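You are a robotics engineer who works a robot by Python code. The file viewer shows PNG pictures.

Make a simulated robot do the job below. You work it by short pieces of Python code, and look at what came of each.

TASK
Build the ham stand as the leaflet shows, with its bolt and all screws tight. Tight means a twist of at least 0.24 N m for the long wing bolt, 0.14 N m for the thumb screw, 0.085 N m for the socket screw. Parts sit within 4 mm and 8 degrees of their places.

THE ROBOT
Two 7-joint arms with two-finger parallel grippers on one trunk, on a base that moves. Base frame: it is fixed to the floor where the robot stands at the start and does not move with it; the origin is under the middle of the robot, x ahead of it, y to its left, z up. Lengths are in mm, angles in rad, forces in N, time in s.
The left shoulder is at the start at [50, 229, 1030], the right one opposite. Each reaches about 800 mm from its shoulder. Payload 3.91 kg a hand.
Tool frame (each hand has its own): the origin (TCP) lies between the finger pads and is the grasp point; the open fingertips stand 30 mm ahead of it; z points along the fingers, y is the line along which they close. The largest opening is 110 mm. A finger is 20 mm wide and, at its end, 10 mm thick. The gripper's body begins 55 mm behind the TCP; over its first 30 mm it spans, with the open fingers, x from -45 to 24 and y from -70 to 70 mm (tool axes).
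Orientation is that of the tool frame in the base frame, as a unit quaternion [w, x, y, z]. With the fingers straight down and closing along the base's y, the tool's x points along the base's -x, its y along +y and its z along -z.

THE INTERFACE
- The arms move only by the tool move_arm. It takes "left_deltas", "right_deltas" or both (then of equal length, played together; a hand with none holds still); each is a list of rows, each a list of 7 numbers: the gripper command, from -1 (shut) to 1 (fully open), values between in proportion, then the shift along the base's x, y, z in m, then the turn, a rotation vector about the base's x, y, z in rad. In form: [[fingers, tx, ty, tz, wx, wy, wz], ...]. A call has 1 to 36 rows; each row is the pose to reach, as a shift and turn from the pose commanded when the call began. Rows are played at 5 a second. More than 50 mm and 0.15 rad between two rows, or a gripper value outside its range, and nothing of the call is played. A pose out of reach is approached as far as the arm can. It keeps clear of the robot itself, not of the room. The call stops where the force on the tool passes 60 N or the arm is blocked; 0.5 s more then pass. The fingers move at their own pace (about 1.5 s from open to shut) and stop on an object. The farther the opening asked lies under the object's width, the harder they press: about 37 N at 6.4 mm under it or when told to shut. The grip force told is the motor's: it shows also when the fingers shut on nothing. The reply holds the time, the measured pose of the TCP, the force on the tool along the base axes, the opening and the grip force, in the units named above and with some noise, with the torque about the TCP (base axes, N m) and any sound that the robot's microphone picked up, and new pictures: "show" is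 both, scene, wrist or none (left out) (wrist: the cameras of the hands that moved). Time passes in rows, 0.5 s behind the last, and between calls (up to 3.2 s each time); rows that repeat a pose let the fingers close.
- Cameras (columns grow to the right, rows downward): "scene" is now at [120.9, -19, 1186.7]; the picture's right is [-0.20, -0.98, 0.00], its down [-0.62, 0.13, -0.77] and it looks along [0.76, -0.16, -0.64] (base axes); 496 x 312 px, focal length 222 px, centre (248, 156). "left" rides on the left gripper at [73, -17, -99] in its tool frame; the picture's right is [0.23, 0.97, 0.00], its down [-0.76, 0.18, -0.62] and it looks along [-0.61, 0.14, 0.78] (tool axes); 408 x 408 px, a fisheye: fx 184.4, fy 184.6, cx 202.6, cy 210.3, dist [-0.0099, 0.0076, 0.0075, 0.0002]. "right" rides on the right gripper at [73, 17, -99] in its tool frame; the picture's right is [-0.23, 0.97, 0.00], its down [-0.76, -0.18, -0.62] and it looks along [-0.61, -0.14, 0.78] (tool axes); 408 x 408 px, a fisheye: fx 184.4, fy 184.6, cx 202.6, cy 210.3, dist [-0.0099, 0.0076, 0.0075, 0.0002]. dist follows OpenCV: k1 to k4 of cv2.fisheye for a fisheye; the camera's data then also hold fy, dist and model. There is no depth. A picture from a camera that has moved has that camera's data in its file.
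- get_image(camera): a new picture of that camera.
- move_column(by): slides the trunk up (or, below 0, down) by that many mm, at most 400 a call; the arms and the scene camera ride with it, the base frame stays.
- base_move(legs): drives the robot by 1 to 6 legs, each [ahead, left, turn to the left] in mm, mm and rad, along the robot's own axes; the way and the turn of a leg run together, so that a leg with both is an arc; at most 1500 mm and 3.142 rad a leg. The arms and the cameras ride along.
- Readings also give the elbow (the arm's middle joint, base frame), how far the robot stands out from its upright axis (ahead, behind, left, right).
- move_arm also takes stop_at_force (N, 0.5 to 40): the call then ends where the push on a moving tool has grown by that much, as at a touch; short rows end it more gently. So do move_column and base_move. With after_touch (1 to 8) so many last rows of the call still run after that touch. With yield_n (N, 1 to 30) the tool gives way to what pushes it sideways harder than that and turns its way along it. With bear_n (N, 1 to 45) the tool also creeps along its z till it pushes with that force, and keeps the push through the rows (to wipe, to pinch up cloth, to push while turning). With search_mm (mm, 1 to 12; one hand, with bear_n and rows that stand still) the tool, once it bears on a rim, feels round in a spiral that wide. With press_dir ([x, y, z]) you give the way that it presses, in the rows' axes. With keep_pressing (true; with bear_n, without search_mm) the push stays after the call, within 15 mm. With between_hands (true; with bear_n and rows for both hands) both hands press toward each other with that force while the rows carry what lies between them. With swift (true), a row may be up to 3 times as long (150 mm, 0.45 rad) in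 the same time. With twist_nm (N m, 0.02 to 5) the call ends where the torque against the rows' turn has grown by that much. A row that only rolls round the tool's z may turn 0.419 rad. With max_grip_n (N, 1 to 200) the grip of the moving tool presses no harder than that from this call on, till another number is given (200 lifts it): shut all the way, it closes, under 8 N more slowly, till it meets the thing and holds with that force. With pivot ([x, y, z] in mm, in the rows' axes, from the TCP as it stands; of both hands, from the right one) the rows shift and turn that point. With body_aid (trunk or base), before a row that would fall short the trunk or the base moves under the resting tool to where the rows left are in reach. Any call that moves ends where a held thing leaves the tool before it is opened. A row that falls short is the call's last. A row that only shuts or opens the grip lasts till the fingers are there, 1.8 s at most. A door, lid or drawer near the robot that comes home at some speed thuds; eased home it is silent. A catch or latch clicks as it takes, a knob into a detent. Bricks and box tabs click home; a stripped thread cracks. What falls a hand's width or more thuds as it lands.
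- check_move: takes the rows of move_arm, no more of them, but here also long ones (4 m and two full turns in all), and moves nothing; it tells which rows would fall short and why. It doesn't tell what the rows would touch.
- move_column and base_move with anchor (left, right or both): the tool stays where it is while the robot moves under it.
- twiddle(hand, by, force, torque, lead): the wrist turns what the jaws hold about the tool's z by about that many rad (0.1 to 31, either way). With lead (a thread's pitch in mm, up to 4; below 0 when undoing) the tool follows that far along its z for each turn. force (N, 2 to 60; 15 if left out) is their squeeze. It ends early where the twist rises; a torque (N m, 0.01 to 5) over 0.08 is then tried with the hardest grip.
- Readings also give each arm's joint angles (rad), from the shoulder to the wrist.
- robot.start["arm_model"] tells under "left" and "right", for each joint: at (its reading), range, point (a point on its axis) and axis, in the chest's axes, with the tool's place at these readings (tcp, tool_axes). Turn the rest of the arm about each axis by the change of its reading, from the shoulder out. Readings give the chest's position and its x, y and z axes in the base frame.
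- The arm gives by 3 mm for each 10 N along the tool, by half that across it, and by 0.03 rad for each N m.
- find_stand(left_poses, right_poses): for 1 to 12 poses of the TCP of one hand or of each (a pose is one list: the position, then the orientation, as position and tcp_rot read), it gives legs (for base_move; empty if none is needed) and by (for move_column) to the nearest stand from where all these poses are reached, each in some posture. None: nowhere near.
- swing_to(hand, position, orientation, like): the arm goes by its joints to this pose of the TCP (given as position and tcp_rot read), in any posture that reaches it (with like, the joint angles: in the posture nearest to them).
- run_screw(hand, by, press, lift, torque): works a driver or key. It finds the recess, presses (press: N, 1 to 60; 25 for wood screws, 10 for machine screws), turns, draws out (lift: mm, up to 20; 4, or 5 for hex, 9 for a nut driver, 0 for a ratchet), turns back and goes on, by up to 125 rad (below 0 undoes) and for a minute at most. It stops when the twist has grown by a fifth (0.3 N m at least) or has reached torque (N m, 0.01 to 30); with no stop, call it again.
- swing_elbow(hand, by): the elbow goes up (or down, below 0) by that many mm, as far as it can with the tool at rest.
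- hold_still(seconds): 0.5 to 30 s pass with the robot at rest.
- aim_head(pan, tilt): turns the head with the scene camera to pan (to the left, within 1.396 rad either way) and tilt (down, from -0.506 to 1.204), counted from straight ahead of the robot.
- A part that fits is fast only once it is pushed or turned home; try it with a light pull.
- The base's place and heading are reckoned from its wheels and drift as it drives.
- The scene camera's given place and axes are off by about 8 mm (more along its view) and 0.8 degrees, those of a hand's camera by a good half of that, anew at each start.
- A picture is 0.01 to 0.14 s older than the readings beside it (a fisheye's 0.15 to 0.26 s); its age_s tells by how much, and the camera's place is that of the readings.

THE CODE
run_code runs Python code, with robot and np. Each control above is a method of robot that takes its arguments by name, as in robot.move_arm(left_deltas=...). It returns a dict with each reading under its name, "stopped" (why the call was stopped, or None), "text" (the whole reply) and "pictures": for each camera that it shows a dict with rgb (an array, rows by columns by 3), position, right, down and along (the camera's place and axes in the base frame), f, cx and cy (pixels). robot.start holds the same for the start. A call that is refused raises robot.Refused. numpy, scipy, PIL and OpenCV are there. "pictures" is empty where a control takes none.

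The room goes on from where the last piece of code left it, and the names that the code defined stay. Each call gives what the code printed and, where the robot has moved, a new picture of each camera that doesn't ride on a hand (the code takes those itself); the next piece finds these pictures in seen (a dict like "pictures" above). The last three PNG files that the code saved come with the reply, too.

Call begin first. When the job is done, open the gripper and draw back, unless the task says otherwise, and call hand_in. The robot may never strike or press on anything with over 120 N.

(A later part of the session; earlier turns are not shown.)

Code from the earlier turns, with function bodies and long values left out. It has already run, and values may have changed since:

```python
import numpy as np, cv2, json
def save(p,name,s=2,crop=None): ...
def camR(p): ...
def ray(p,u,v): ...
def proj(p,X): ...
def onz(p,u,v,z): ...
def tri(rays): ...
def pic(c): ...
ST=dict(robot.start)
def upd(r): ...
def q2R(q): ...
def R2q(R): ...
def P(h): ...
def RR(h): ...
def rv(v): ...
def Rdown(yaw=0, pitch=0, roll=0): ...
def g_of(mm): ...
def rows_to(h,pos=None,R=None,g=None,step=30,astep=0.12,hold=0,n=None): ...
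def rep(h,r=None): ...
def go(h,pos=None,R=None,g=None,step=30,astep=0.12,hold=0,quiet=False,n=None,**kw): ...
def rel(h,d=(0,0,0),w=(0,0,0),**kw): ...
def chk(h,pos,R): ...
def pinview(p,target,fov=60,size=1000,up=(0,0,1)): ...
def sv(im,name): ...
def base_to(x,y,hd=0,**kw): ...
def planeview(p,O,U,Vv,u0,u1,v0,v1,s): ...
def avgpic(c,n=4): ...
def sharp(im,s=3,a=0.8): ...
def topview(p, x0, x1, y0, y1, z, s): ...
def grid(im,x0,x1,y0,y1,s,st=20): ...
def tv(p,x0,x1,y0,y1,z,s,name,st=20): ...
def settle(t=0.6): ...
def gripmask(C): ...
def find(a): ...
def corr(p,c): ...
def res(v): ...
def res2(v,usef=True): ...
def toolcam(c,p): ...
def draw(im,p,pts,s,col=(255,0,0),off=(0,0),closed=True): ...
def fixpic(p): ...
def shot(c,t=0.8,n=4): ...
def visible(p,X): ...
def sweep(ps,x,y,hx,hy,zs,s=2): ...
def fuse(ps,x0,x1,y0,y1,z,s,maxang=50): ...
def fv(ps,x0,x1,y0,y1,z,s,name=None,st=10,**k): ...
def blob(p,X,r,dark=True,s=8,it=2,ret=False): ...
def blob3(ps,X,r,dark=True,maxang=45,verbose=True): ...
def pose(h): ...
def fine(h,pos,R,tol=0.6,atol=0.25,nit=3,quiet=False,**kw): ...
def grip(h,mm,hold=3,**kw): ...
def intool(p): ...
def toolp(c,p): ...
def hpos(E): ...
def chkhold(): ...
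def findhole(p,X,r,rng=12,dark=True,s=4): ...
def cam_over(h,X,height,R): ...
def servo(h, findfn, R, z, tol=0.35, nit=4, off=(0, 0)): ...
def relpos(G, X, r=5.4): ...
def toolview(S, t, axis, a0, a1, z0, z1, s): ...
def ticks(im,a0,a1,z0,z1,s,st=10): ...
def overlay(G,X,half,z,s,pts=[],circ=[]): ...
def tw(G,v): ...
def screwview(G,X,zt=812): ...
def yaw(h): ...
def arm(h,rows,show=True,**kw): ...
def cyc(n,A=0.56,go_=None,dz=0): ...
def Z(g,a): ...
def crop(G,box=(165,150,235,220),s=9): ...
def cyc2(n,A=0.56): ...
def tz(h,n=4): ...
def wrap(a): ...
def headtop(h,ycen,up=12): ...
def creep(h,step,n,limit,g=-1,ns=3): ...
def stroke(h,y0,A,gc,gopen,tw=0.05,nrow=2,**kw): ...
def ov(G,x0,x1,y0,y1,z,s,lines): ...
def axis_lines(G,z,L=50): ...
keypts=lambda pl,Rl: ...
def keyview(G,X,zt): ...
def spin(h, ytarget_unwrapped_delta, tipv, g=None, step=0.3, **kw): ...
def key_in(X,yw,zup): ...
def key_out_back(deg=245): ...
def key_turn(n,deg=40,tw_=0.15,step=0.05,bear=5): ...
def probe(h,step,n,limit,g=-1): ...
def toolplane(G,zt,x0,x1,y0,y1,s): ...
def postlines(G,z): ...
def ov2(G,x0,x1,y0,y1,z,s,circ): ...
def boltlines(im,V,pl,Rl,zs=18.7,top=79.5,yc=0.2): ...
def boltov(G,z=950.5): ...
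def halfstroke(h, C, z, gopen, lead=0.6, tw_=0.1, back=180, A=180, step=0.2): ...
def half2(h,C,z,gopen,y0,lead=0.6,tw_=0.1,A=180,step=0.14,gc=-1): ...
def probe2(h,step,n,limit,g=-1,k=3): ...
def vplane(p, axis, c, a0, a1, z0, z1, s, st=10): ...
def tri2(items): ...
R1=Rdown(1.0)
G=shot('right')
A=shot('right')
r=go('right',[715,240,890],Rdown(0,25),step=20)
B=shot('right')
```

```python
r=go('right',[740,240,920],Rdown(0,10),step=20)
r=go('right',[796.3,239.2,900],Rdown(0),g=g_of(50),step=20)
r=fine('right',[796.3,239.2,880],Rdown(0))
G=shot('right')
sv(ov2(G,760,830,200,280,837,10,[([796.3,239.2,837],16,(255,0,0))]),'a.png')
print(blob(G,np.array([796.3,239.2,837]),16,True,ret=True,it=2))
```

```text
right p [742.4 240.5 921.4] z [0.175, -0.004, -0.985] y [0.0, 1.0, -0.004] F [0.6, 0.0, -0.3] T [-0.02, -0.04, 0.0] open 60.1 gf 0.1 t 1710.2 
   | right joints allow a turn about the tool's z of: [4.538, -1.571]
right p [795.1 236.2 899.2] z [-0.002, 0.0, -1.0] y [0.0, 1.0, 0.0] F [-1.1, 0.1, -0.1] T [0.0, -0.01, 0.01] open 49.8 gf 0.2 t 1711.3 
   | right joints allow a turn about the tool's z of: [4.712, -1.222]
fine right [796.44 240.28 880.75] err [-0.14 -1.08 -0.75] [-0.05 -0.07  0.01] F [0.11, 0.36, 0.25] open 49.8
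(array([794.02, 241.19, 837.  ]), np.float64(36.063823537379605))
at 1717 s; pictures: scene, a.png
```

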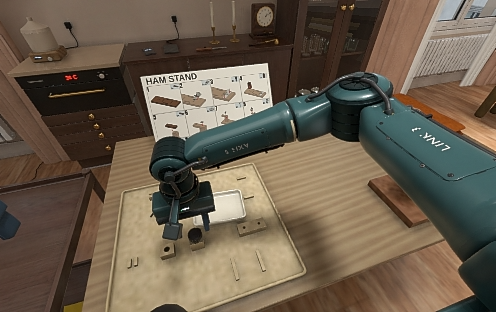

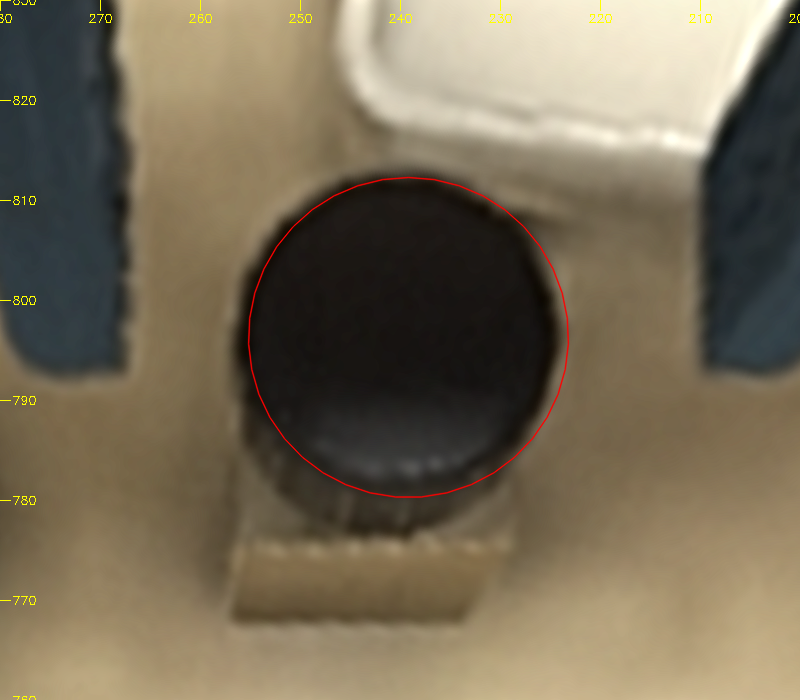

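```python
r=go('right',[796.7,240.3,851],Rdown(0),step=3,stop_at_force=4)
r=fine('right',[796.7,240.3,851],Rdown(0))
r=grip('right',None)
print(settle(0.8)['right_mean force'])
PICK=P('right').copy(); RP=RR('right').copy()
G=shot('right')
sv(ov2(G,760,830,200,280,837,10,[([PICK[0],PICK[1],837],16,(255,0,0))]),'a.png')
r=rel('right',(0,0,40),step=2,stop_at_force=6)
print(settle(0.8)['right_mean force'])
G=shot('right'); save(G,'r.png',2)
```

```text
right p [795.8 238.9 850.4] z [0.006, -0.002, -1.0] y [-0.006, 1.0, -0.002] F [-0.6, -0.3, -0.6] T [0.0, 0.01, -0.01] open 49.8 gf 0.1 t 1719.3 
   | right joints allow a turn about the tool's z of: [4.712, -1.222]
fine right [795.68 239.17 850.97] err [1.02 1.13 0.03] [-0.06 -0.16  0.09] F [-0.12, 0.04, -0.13] open 49.8
right p [795.4 239.3 850.7] z [-0.002, -0.002, -1.0] y [-0.0, 1.0, -0.002] F [-0.3, -0.2, 0.1] T [0.01, -0.03, -0.01] open 29.8 gf 37.1 t 1725.0 
   | right joints allow a turn about the tool's z of: [4.712, -1.222]
[0.25, -0.2, 0.1]
right p [797.5 240.4 891.1] z [-0.002, -0.002, -1.0] y [-0.0, 1.0, -0.002] F [1.0, 0.9, 0.7] T [-0.01, 0.0, 0.03] open 29.8 gf 37.1 t 1731.0 
   | right joints allow a turn about the tool's z of: [4.712, -1.222]
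[0.1, -0.1, -0.15]
at 1733 s; pictures: scene, a.png, r.png
```

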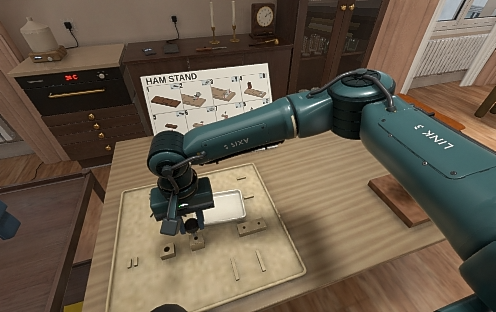

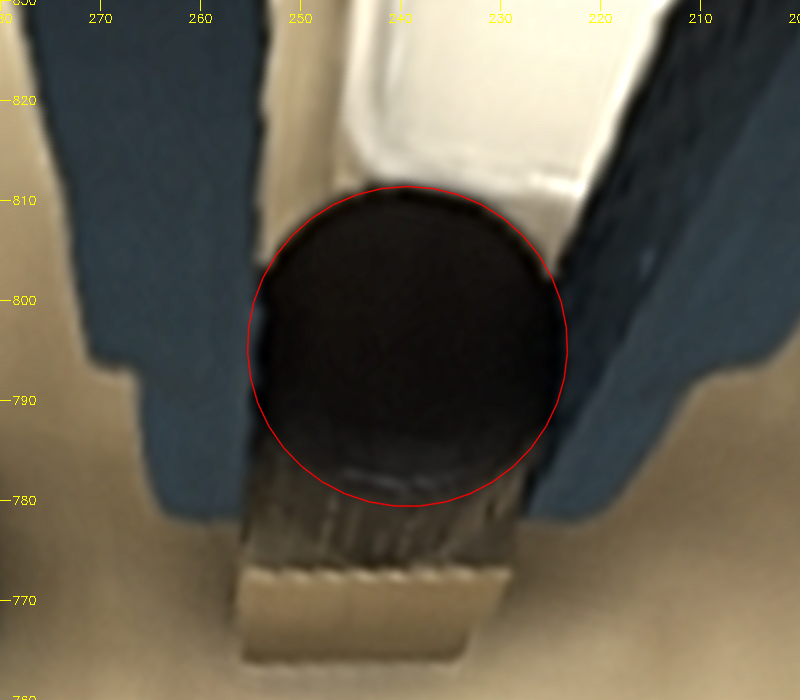

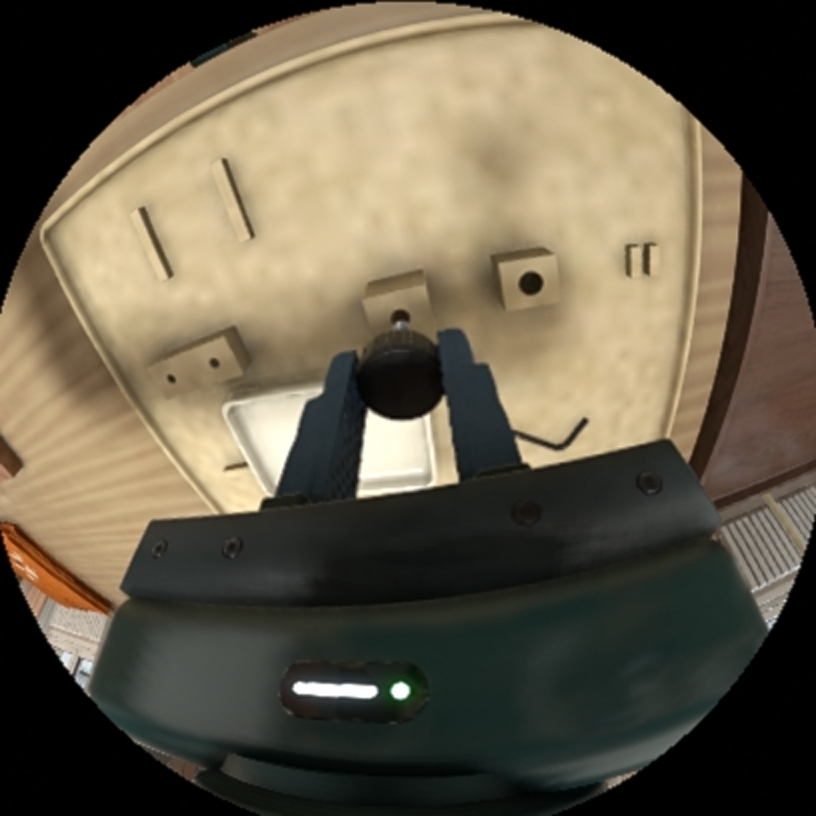

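```python
bx,by,bh=ST['robot x, y, heading']
r=go('right',[780,200,1000],Rdown(0),step=25)
r=go('right',[730,by-70,1120],Rdown(0),step=25)
print(chk('right',[700,by-70,1280],Rdown(0)))
r=go('right',[700,by-70,1280],Rdown(0),step=25)
r=upd(robot.aim_head(pan=-0.25,tilt=0.4))
S1=shot('scene'); t1=(P('right').copy(),RR('right').copy())
sv(ticks(sharp(toolview(S1,t1,[0,1,0],-40,40,-10,80,9),6,0.6),-40,40,-10,80,9),'a.png')
r=spin('right',-100,[0,0,0],step=0.15)
S2=shot('scene'); t2=(P('right').copy(),RR('right').copy())
sv(ticks(sharp(toolview(S2,t2,[1,0,0],-40,40,-10,80,9),6,0.6),-40,40,-10,80,9),'b.png')
r=spin('right',100,[0,0,0],step=0.15)
```

```text
right p [778.6 200.  999. ] z [0.0, 0.004, -1.0] y [0.002, 1.0, 0.004] F [-0.1, 0.0, 0.1] T [0.02, 0.01, 0.01] open 29.8 gf 37.2 t 1733.9 
   | right joints allow a turn about the tool's z of: [5.236, -1.222]
right p [ 729.7  154.8 1119.8] z [0.0, 0.004, -1.0] y [0.002, 1.0, 0.004] F [0.3, -0.1, -0.7] T [0.01, 0.01, 0.01] open 29.8 gf 36.8 t 1735.6 
   | right joints allow a turn about the tool's z of: [5.411, -1.396]
every row is in reach
None
right p [ 701.3  153.9 1280.3] z [0.0, 0.004, -1.0] y [0.002, 1.0, 0.004] F [0.9, 0.8, 0.5] T [0.02, 0.01, 0.01] open 29.8 gf 37.0 t 1737.4 
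   | right joints allow a turn about the tool's z of: [5.236, -1.222]
right p [ 700.7  154.6 1282.3] z [-0.006, 0.0, -1.0] y [0.985, -0.173, -0.006] F [-0.1, 0.7, -0.9] T [-0.01, 0.0, -0.04] open 29.8 gf 37.0 t 1742.1 
   | right joints allow a turn about the tool's z of: [3.491, -2.967]
   yaw -100.0 
right p [ 700.8  154.3 1281.9] z [0.002, -0.0, -1.0] y [0.002, 1.0, 0.0] F [-0.2, -0.5, 0.2] T [-0.03, 0.0, 0.0] open 29.8 gf 37.2 t 1745.6 
   | right joints allow a turn about the tool's z of: [5.236, -1.222]
   yaw -0.1
at 1746 s; pictures: scene, a.png, b.png
```

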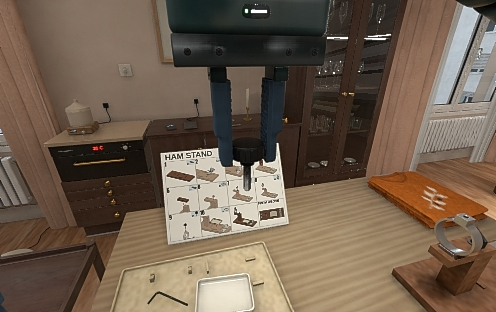

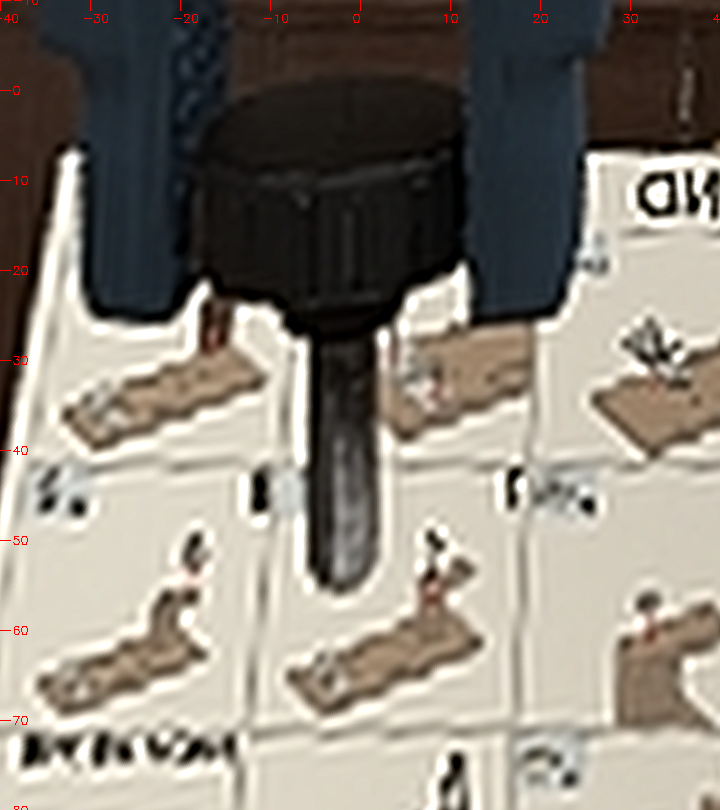

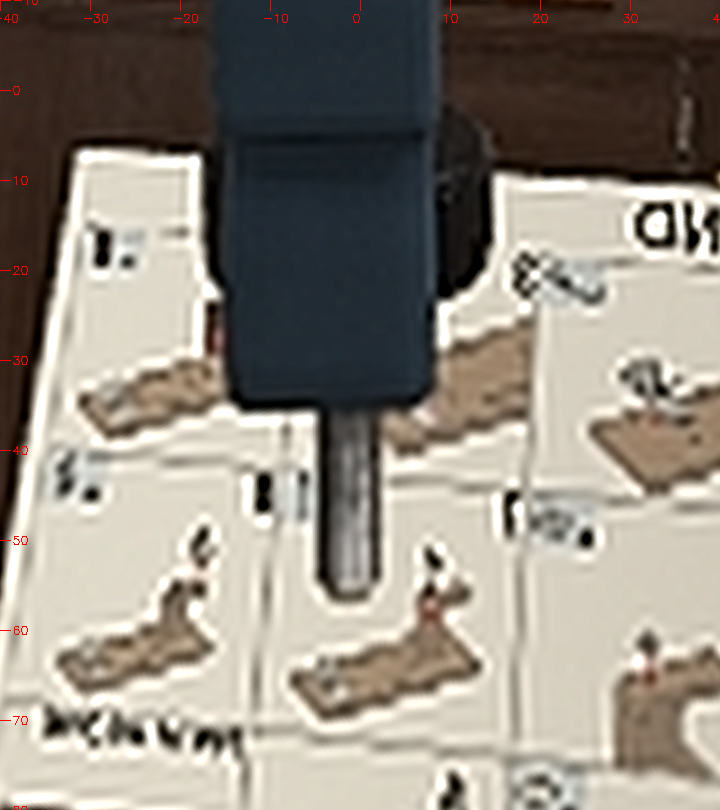

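```python
r=go('right',[760,by-150,1170],Rdown(0),step=25)
r=upd(robot.aim_head(pan=-0.3,tilt=0.6))
r=base_to(385,-170)
rep('right')
r=go('right',[775,-305,1130],Rdown(0),step=15)
G=shot('right'); save(G,'r.png',2)
tv(G,720,810,-375,-285,1040.7,9,'a.png',10)
```

```text
right p [ 760.6   74.7 1167.6] z [-0.0, 0.002, -1.0] y [-0.004, 1.0, 0.002] F [1.5, 0.8, -1.0] T [0.0, 0.0, 0.0] open 29.8 gf 37.1 t 1747.2 
   | right joints allow a turn about the tool's z of: [5.411, -1.047]
base [384.2, -169.4, -0.002] None
right p [ 758.4 -318.2 1169.2] z [0.002, -0.002, -1.0] y [-0.01, 1.0, -0.002] F [0.2, -0.6, -0.7] T [-0.05, 0.04, 0.01] open 29.8 gf 36.9 t 1752.3 
right p [ 775.2 -306.3 1127.1] z [0.0, -0.002, -1.0] y [-0.002, 1.0, -0.002] F [0.5, 0.4, 0.2] T [0.01, 0.02, -0.01] open 29.8 gf 36.7 t 1753.3 
   | right joints allow a turn about the tool's z of: [5.411, -1.047]
at 1754 s; pictures: scene, r.png, a.png
```

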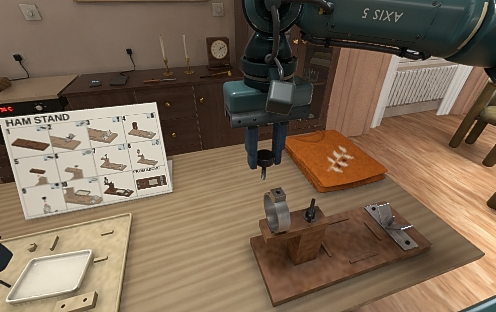

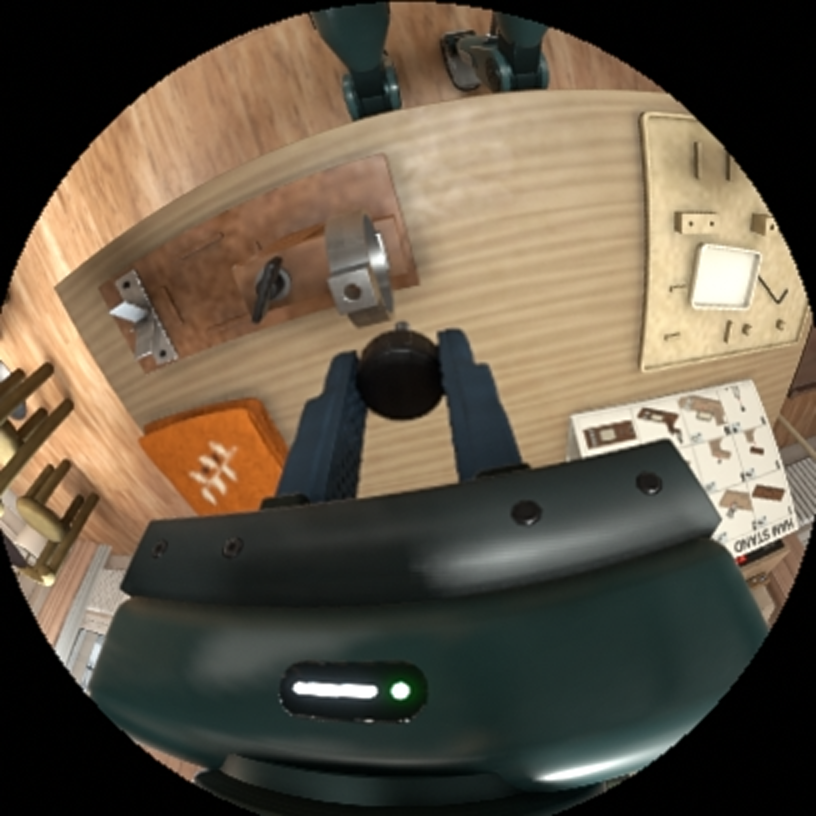

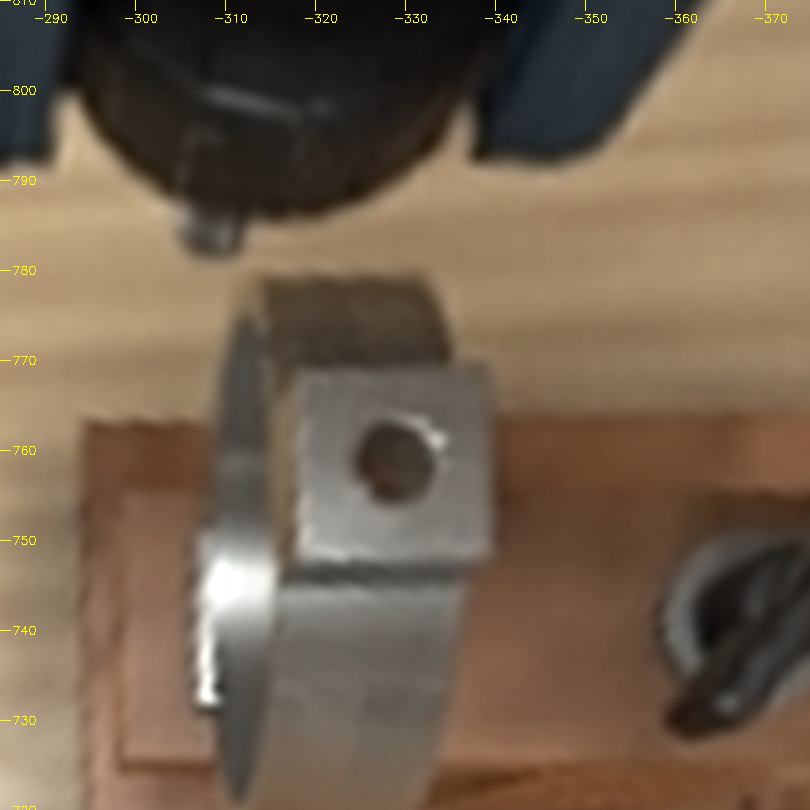

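```python
h0,_,_=findhole(G,[758.8,-328.9,1040.7],4.5,rng=3); print(h0)
r=fine('right',[759,-329.2,1110],Rdown(0))
G=shot('right')
tip=tw(G,[0,0,63.5]); print(tip)
sv(ov2(G,735,785,-355,-305,1040.7,16,[(tip,3.5,(255,0,0)),([758.8,-328.9,1040.7],4.6,(0,255,0))]),'a.png')
```

```text
[ 758.71 -328.59 1040.7 ]
fine right [ 759.32 -329.63 1109.17] err [-0.32  0.43  0.83] [-0.26  0.16 -0.05] F [-0.37, 0.06, -0.25] open 29.8
[ 759.61 -329.35 1045.72]
at 1760 s; pictures: scene, a.png
```

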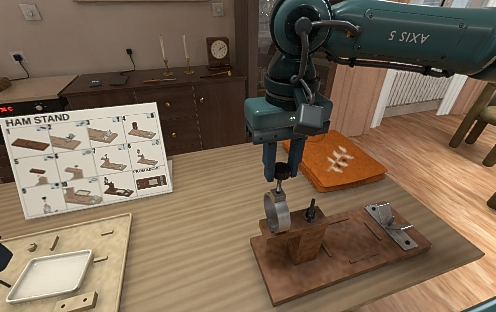

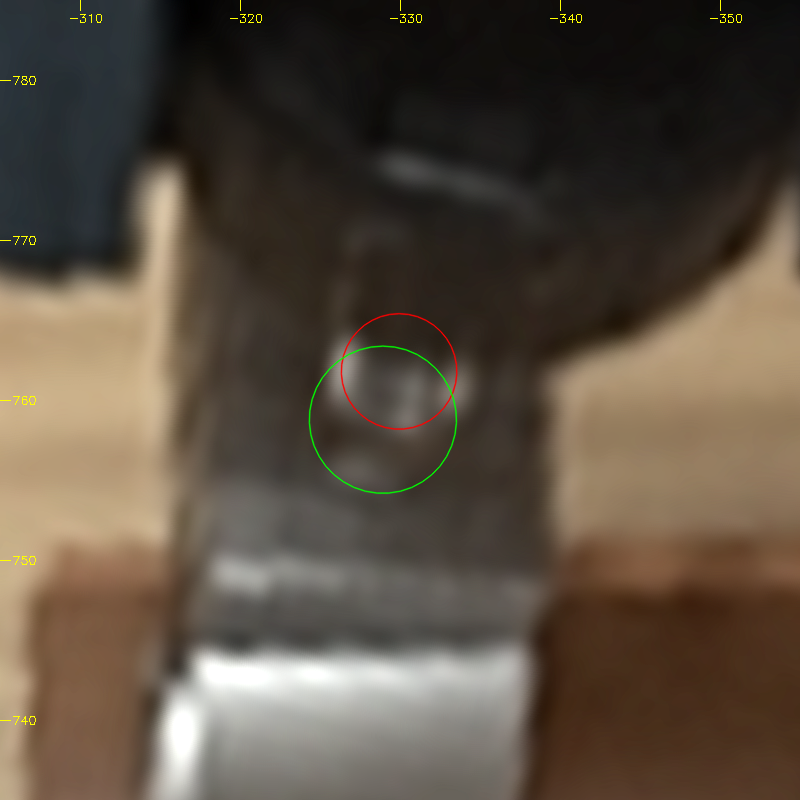

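```python
r=rel('right',(-0.4,0.4,-34),step=1,stop_at_force=3)
r=settle(0.8); print(r['right_mean force'],P('right'))
S=shot('scene'); V=pinview(S,[759,-329,1040],fov=22,size=800); sv(sharp(V['rgb'],4,0.6),'a.png')
```

```text
right p [ 759.5 -329.7 1100. ] z [0.002, 0.004, -1.0] y [-0.002, 1.0, 0.004] F [0.5, 0.8, -0.7] T [-0.09, 0.01, -0.03] open 29.8 gf 37.2 t 1762.8 STOP: stopped in row 11 (right hand): the force on the tool changed by as much as was asked; the commanded pose now lies on the row's line, as far along as the tool got
   | right joints allow a turn about the tool's z of: [5.236, -1.047]
   | stopped in row 11 (right hand): the force on the tool changed by as much as was asked; the commanded pose now lies on the row's line, as far along as the tool got
[0.44, 0.58, -0.25] [ 759.6 -329.7 1100. ]
at 1764 s; pictures: scene, a.png
```

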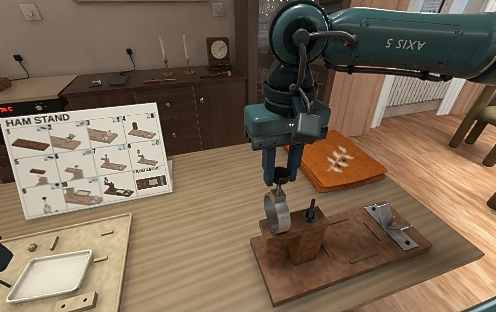

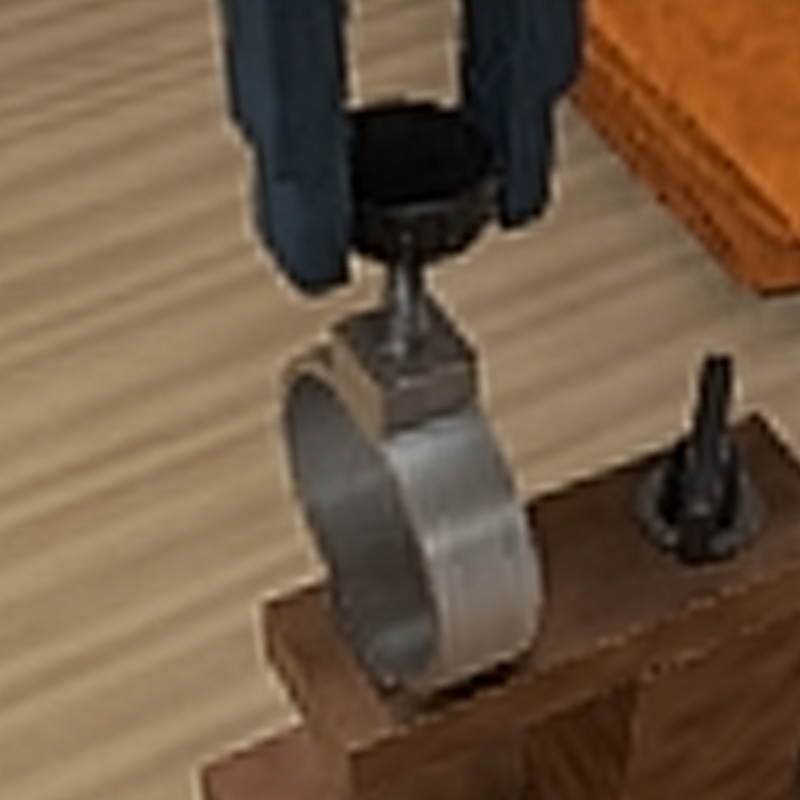

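```python
r=arm('right',[Z(-1,0)]*5,bear_n=4)
r=arm('right',[Z(-1,0.15*(i+1)) for i in range(4)],bear_n=4,twist_nm=0.12)
for k in range(3):
    r=arm('right',[Z(-1,-0.15*(i+1)) for i in range(11)],bear_n=4,twist_nm=0.12)
    if r['stopped']: break
```

```text
right p [ 759.5 -329.6 1099.9] z [0.004, 0.004, -1.0] y [-0.002, 1.0, 0.004] F [0.0, 0.1, 3.9] T [-0.08, 0.03, 0.01] open 29.8 gf 36.8 t 1765.5 
   | right joints allow a turn about the tool's z of: [5.236, -1.047]
   yaw 0.1 [0.26, 0.16, 3.56]
right p [ 760.  -329.6 1099.8] z [-0.002, 0.004, -1.0] y [-0.084, 0.996, 0.004] F [0.3, 0.8, -0.5] T [0.01, -0.04, 0.01] open 30.2 gf 37.7 t 1766.4 STOP: stopped in row 2 (right hand): the torque grew by the amount asked; the commanded pose is now the measured one
   | right joints allow a turn about the tool's z of: [5.411, -1.047]
   | stopped in row 2 (right hand): the torque grew by the amount asked; the commanded pose is now the measured one
   yaw 4.8 
right p [ 758.2 -328.6 1098.4] z [0.004, 0.001, -1.0] y [1.0, -0.003, 0.004] F [-1.8, -3.1, 2.7] T [-0.05, -0.01, 0.01] open 30.2 gf 36.4 t 1769.1 
   | right joints allow a turn about the tool's z of: [3.665, -2.618]
   yaw -90.2 
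right p [ 759.1 -328.3 1097.5] z [-0.0, -0.004, -1.0] y [-0.08, -0.997, 0.004] F [-3.5, 0.3, 4.7] T [-0.03, 0.06, 0.0] open 30.2 gf 36.6 t 1771.7 
   | right joints allow a turn about the tool's z of: [2.094, -4.363]
   yaw 175.4 
right p [ 759.1 -326.5 1096. ] z [-0.004, 0.005, -1.0] y [-0.986, 0.165, 0.005] F [0.0, 2.4, 4.0] T [-0.05, 0.1, 0.05] open 30.2 gf 36.7 t 1774.3 
   | right joints allow a turn about the tool's z of: [0.349, -5.934]
   yaw 80.5
at 1774 s; pictures: scene
```

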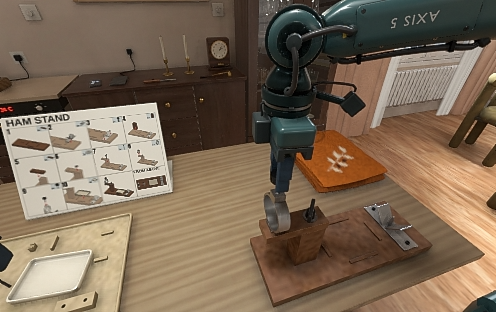

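```python
r=rel('right',(0,0,4),step=0.7,stop_at_force=7)
r=settle(0.8); print(r['right_mean force'],P('right'))
if P('right')[2]<1097.2:
    r=grip('right',50)
    r=spin('right',280,[0,0,0])
    r=fine('right',[759,-328.3,1097],Rdown(0))
    G=shot('right')
    sv(ov2(G,725,795,-365,-295,1082,11,[([759,-328.3,1082],15.5,(255,0,0))]),'a.png')
    S=shot('scene'); V=pinview(S,[759,-329,1040],fov=22,size=800); sv(sharp(V['rgb'],4,0.6),'b.png')
```

```text
right p [ 759.2 -326.5 1096.1] z [-0.007, 0.002, -1.0] y [-0.987, 0.162, 0.007] F [-0.2, 0.4, -4.6] T [0.01, -0.12, 0.0] open 30.2 gf 36.7 t 1775.7 
   | right joints allow a turn about the tool's z of: [0.349, -5.934]
[-0.42, 1.14, -5.9] [ 759.2 -326.5 1096.1]
right p [ 759.2 -326.4 1096.1] z [-0.005, 0.003, -1.0] y [-0.987, 0.161, 0.006] F [-0.3, 0.8, 0.2] T [0.01, -0.01, -0.03] open 50.1 gf 0.1 t 1778.1 
   | right joints allow a turn about the tool's z of: [0.349, -5.934]
right p [ 759.6 -328.4 1098. ] z [-0.0, 0.002, -1.0] y [-0.016, 1.0, 0.002] F [-1.2, -1.0, -0.4] T [-0.02, 0.01, -0.01] open 50.1 gf 0.0 t 1782.1 
   | right joints allow a turn about the tool's z of: [5.236, -1.047]
   yaw 0.9 
fine right [ 759.58 -328.   1097.17] err [-0.58 -0.3  -0.17] [-0.17  0.06  0.08] F [0.33, -0.12, 0.17] open 50.1
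at 1788 s; pictures: scene, a.png, b.png
```

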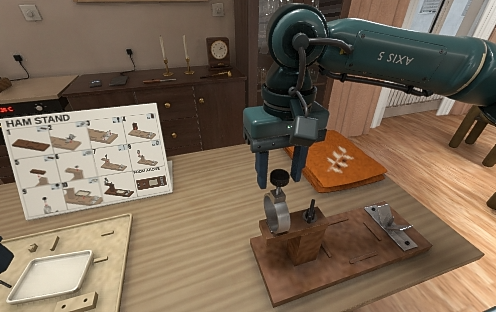

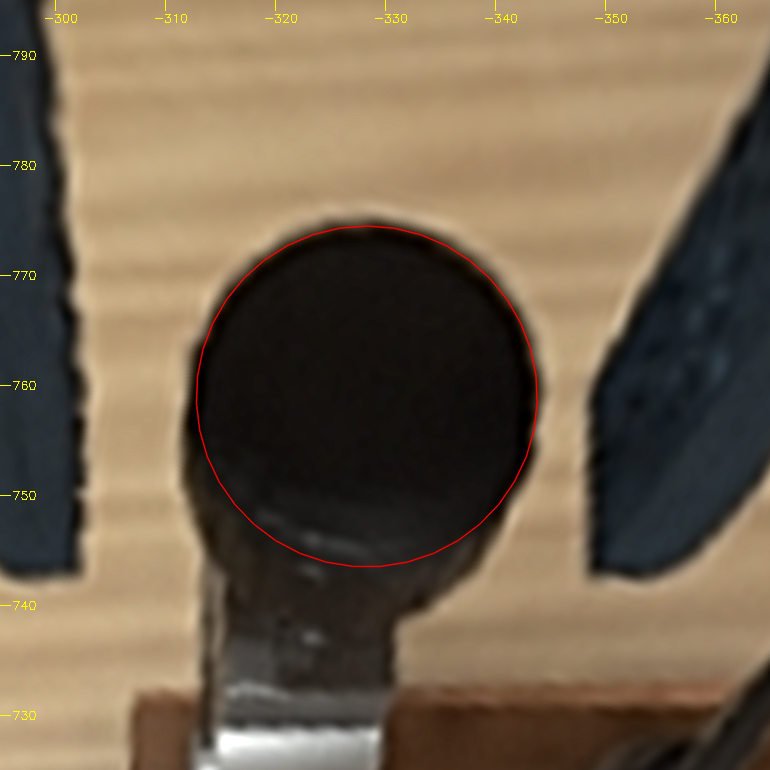

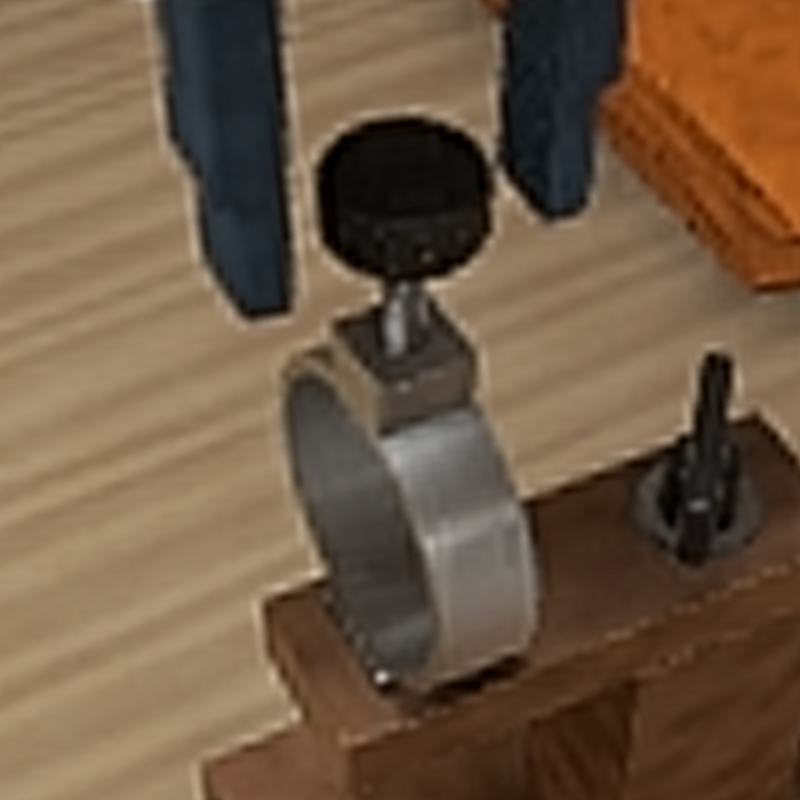

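```python
def tstroke(C,z,parts=3,tw_=0.1,bn=3):
    h='right'
    if ST['right_opening']<45: grip(h,50) if False else arm(h,[Z(g_of(50),0)]*2,show=False)
    back=wrap(0-yaw(h))
    if back<-20: back+=360
    if abs(back)>3:
        b=np.radians(back); n=int(np.ceil(abs(b)/0.3)); arm(h,[Z(g_of(50),b*(i+1)/n) for i in range(n)],show=False)
    fine(h,[C[0],C[1],z],Rdown(0),quiet=True,tol=0.5,atol=0.3)
    arm(h,[Z(-1,0)]*2,show=False)
    print('grip',P(h),ST['right_ft_force'],ST['right_opening'])
    for k in range(parts):
        r=arm(h,[Z(-1,-0.14*(i+1)) for i in range(11)],show=False,bear_n=bn,twist_nm=tw_)
        print('  yaw %.1f'%yaw(h),P(h),'F',ST['right_ft_force'],'Tz',ST['right_wrist_torque'][2],ST['right_opening'],(r['stopped'] or '')[:100],[l for l in r['text'].split('\n') if 'heard' in l])
        if r['stopped']: break
    return r
CT=(759.3,-328.1)
r=tstroke(CT,1096.3)
if not r['stopped']: r=tstroke(CT,P('right')[2])
```

```text
grip [ 760.1 -329.  1096.7] [0.2, -0.3, -0.5] 30.0
  yaw -88.5 [ 759.6 -328.5 1093.5] F [-0.5, 0.1, 2.9] Tz 0.03 30.0  []
  yaw -176.8 [ 758.9 -328.9 1094.4] F [-3.2, 1.3, 1.8] Tz 0.06 30.0  []
  yaw 94.9 [ 758.9 -327.2 1093.2] F [0.8, 2.3, 3.2] Tz 0.04 30.0  []
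grip [ 758.6 -329.  1093.2] [-0.3, -0.3, 0.9] 29.8
  yaw -88.4 [ 760.  -329.4 1091.4] F [0.1, 0.0, 3.4] Tz 0.01 30.0  []
  yaw -176.8 [ 758.5 -328.6 1091.2] F [0.5, 1.1, 3.1] Tz 0.01 30.0  []
  yaw 95.0 [ 760.  -328.6 1089.8] F [0.8, -0.2, 3.6] Tz 0.04 30.0  []
at 1818 s; pictures: scene
```

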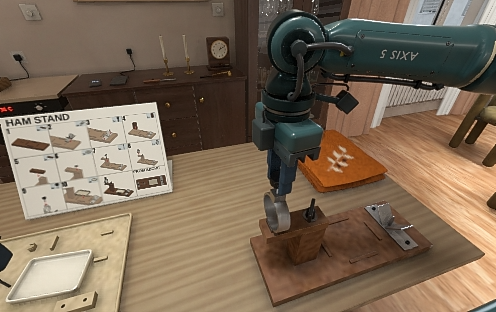

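```python
CT=(759.4,-328.3)
for k in range(2):
    r=tstroke(CT,P('right')[2])
    if r['stopped']: break
S=shot('scene'); V=pinview(S,[759,-329,1040],fov=22,size=800); sv(sharp(V['rgb'],4,0.6),'b.png')
G=shot('right'); save(G,'r.png',2)
```

```text
grip [ 761.  -329.1 1090. ] [0.6, -0.6, -0.4] 30.0
  yaw -88.1 [ 759.5 -329.9 1087.9] F [0.4, -0.7, 3.3] Tz 0.06 29.9  []
  yaw -176.2 [ 760.1 -328.2 1087.6] F [-0.4, 0.0, 1.3] Tz 0.03 29.9  []
  yaw 95.5 [ 759.6 -329.1 1085.6] F [0.8, -1.1, 2.6] Tz 0.02 29.9  []
grip [ 760.2 -328.  1085.2] [0.5, -0.9, -0.4] 29.9
  yaw -88.2 [ 758.6 -327.  1082.7] F [0.2, -1.6, 3.5] Tz 0.03 29.9  []
  yaw -176.8 [ 759.  -328.1 1082. ] F [0.9, -0.6, 2.1] Tz 0.05 29.9  []
  yaw 94.9 [ 759.1 -327.5 1081.3] F [0.1, 0.7, 3.0] Tz 0.04 29.9  []
at 1854 s; pictures: scene, b.png, r.png
```

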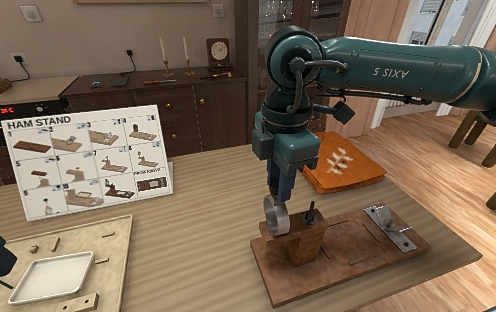

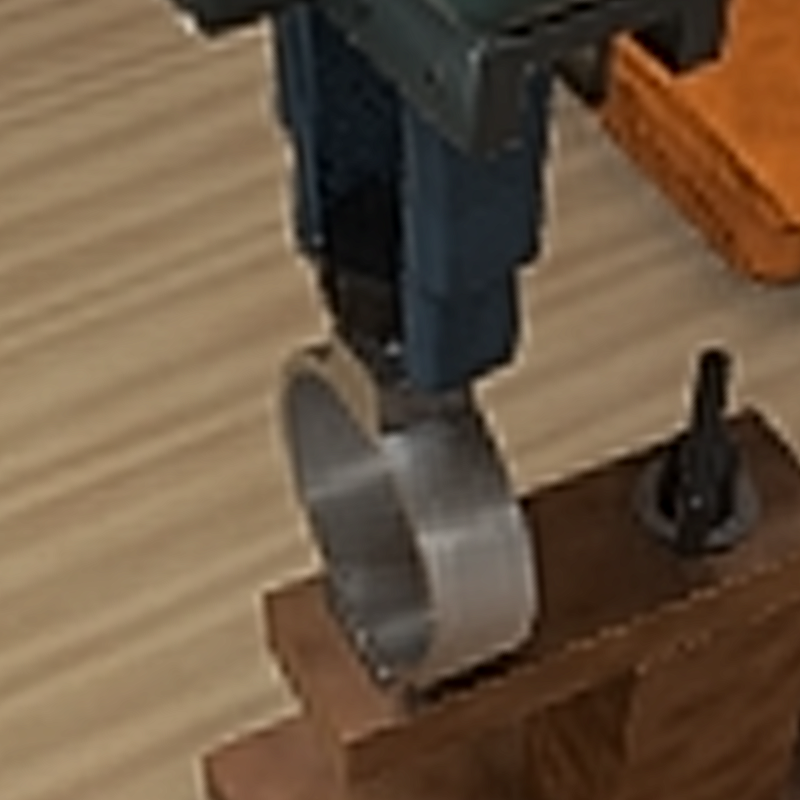

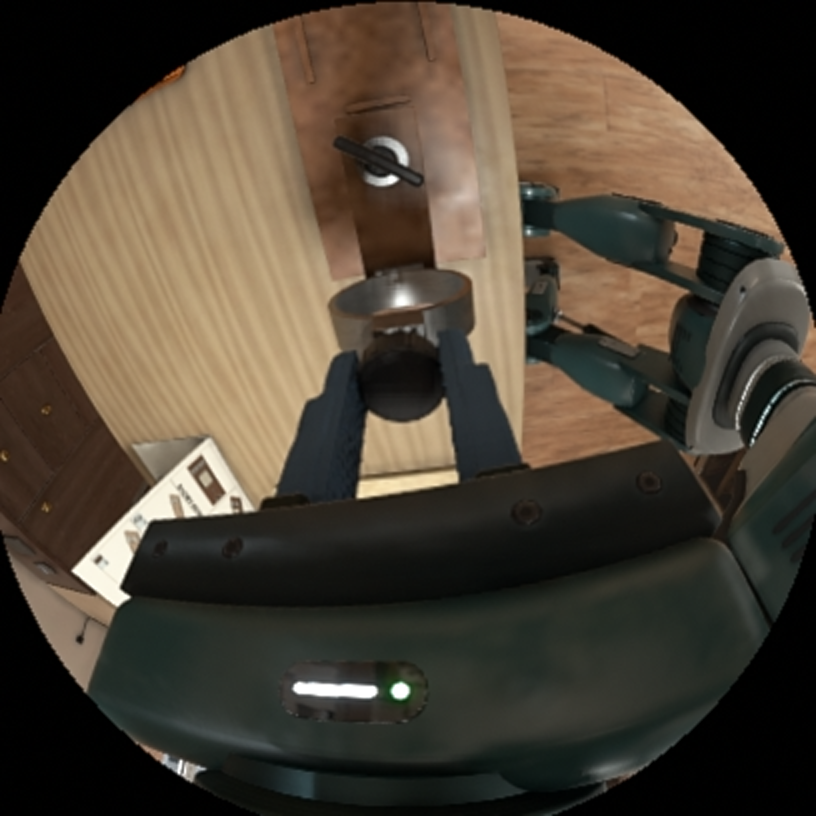

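```python
CT=(759.3,-328.0)
for k in range(2):
    r=tstroke(CT,max(P('right')[2],1076.5),tw_=0.09)
    if r['stopped']: break
```

```text
grip [ 760.  -327.4 1081.9] [-0.2, -1.7, 0.0] 29.8
  yaw -88.5 [ 759.  -328.1 1079.6] F [0.7, -0.3, 2.9] Tz 0.08 29.8  []
  yaw -176.7 [ 759.4 -327.9 1080.2] F [-0.4, 0.1, 1.3] Tz 0.01 29.8  []
  yaw 94.9 [ 760.1 -328.4 1079.3] F [0.6, -0.2, 3.3] Tz 0.04 29.8  []
grip [ 759.5 -328.2 1080.3] [0.4, -3.3, 0.0] 30.0
  yaw -87.9 [ 759.4 -328.8 1078.9] F [-1.2, -2.5, 2.2] Tz 0.02 30.0  []
  yaw -172.5 [ 758.6 -327.8 1077.6] F [0.5, -0.8, 0.6] Tz -0.13 30.0 stopped in row 11 (right hand): the torque grew by the amount asked; the commanded pose is now the m []
at 1887 s; pictures: scene
```

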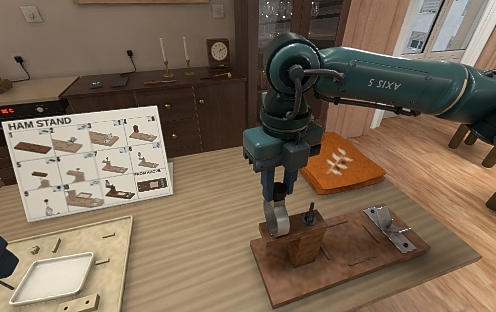

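```python
probe2('right',0.03,24,0.20)
```

```text
yaw -173.7 Tz 0.14 F [0.0, -1.3, 0.3] open 30.0 []
yaw -175.4 Tz 0.16 F [-0.5, -1.4, 1.1] open 30.0 []
yaw -177.1 Tz 0.18 F [-0.3, -0.9, -0.6] open 30.0 []
yaw -178.9 Tz 0.21 F [-0.2, -1.4, -0.3] open 30.0 []
yaw 179.4 Tz 0.26 F [-2.0, -3.1, -0.6] open 30.0 []
at 1889 s; pictures: scene
```

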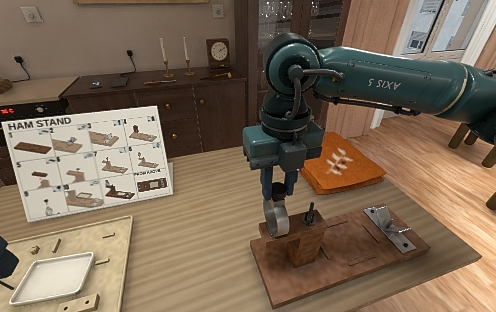

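```python
r=grip('right',80)
r=rel('right',(0,0,50),step=15)
r=spin('right',90,[0,0,0])
print(chk('right',[759,-230,1060],Rdown(-90,40)))
print(chk('right',[759,-225,1130],Rdown(-90,20)))
G=shot('right'); save(G,'r.png',2)
```

```text
right p [ 758.9 -327.4 1077.6] z [-0.002, -0.004, -1.0] y [-0.018, -1.0, 0.004] F [0.2, 0.2, -0.3] T [0.02, 0.0, -0.04] open 80.1 gf 0.1 t 1890.5 
   | right joints allow a turn about the tool's z of: [1.745, -4.363]
right p [ 759.2 -327.6 1128.8] z [-0.002, -0.004, -1.0] y [-0.018, -1.0, 0.004] F [-0.2, -1.1, -0.1] T [0.0, 0.0, -0.01] open 80.1 gf 0.0 t 1891.7 
   | right joints allow a turn about the tool's z of: [1.745, -4.363]
right p [ 759.  -327.1 1127.6] z [0.007, -0.004, -1.0] y [1.0, -0.014, 0.007] F [-1.0, -0.5, -0.4] T [-0.02, -0.02, -0.01] open 80.1 gf 0.0 t 1893.4 
   | right joints allow a turn about the tool's z of: [3.665, -2.793]
   yaw -90.8 
every row is in reach
None
every row is in reach
None
at 1894 s; pictures: scene, r.png
```

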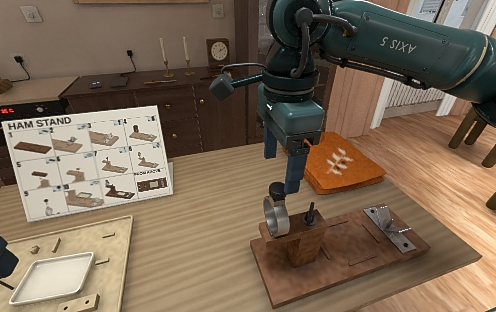

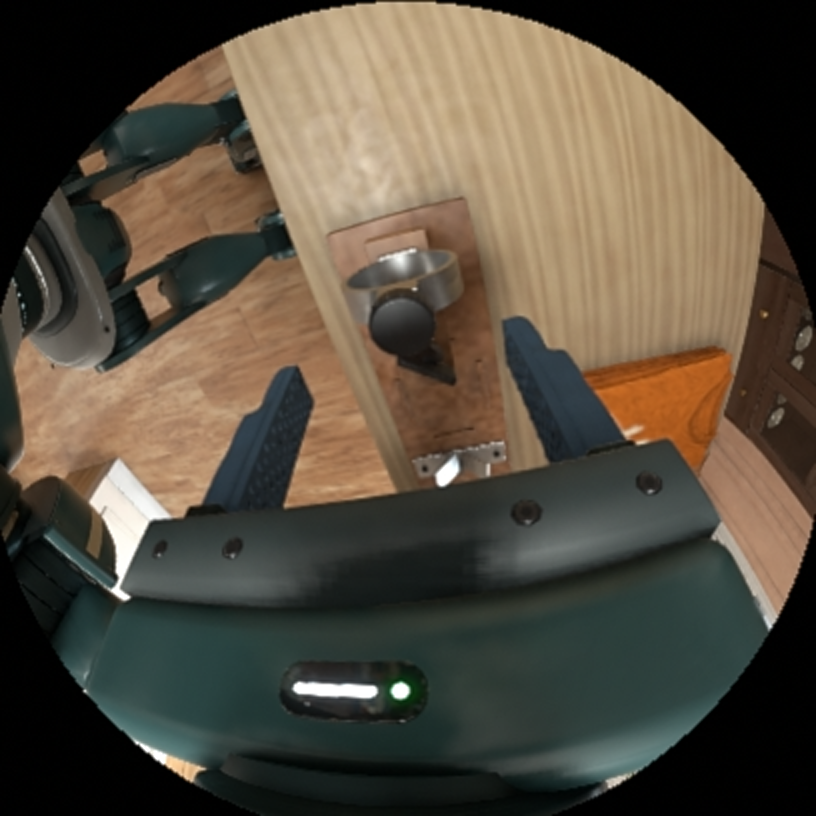

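```python
r=go('right',[759,-225,1130],Rdown(-90,20),step=20)
print(ST['right_elbow'])
r=go('right',[759,-235,1055],Rdown(-90,42),step=15,stop_at_force=8)
print(ST['right_elbow'])
G=shot('right'); save(G,'r.png',2); print(G['position'])
sv(vplane(G,'y',-328,700,820,925,1080,6),'a.png')
```

```text
right p [ 760.9 -224.4 1128.9] z [-0.004, -0.339, -0.941] y [1.0, -0.002, -0.004] F [-0.5, -0.4, 0.5] T [0.03, 0.02, -0.05] open 80.1 gf 0.1 t 1895.8 
   | right joints allow a turn about the tool's z of: [3.665, -2.793]
[689.9, -451.6, 1336.0]
right p [ 757.  -235.6 1054.8] z [0.01, -0.67, -0.742] y [1.0, 0.008, 0.006] F [0.4, -0.1, -0.1] T [-0.02, 0.0, -0.02] open 80.1 gf 0.2 t 1899.1 
   | right joints allow a turn about the tool's z of: [2.618, -2.967]
[694.6, -368.7, 1332.8]
[ 774.07 -118.94 1079.9 ]
at 1900 s; pictures: scene, r.png, a.png
```

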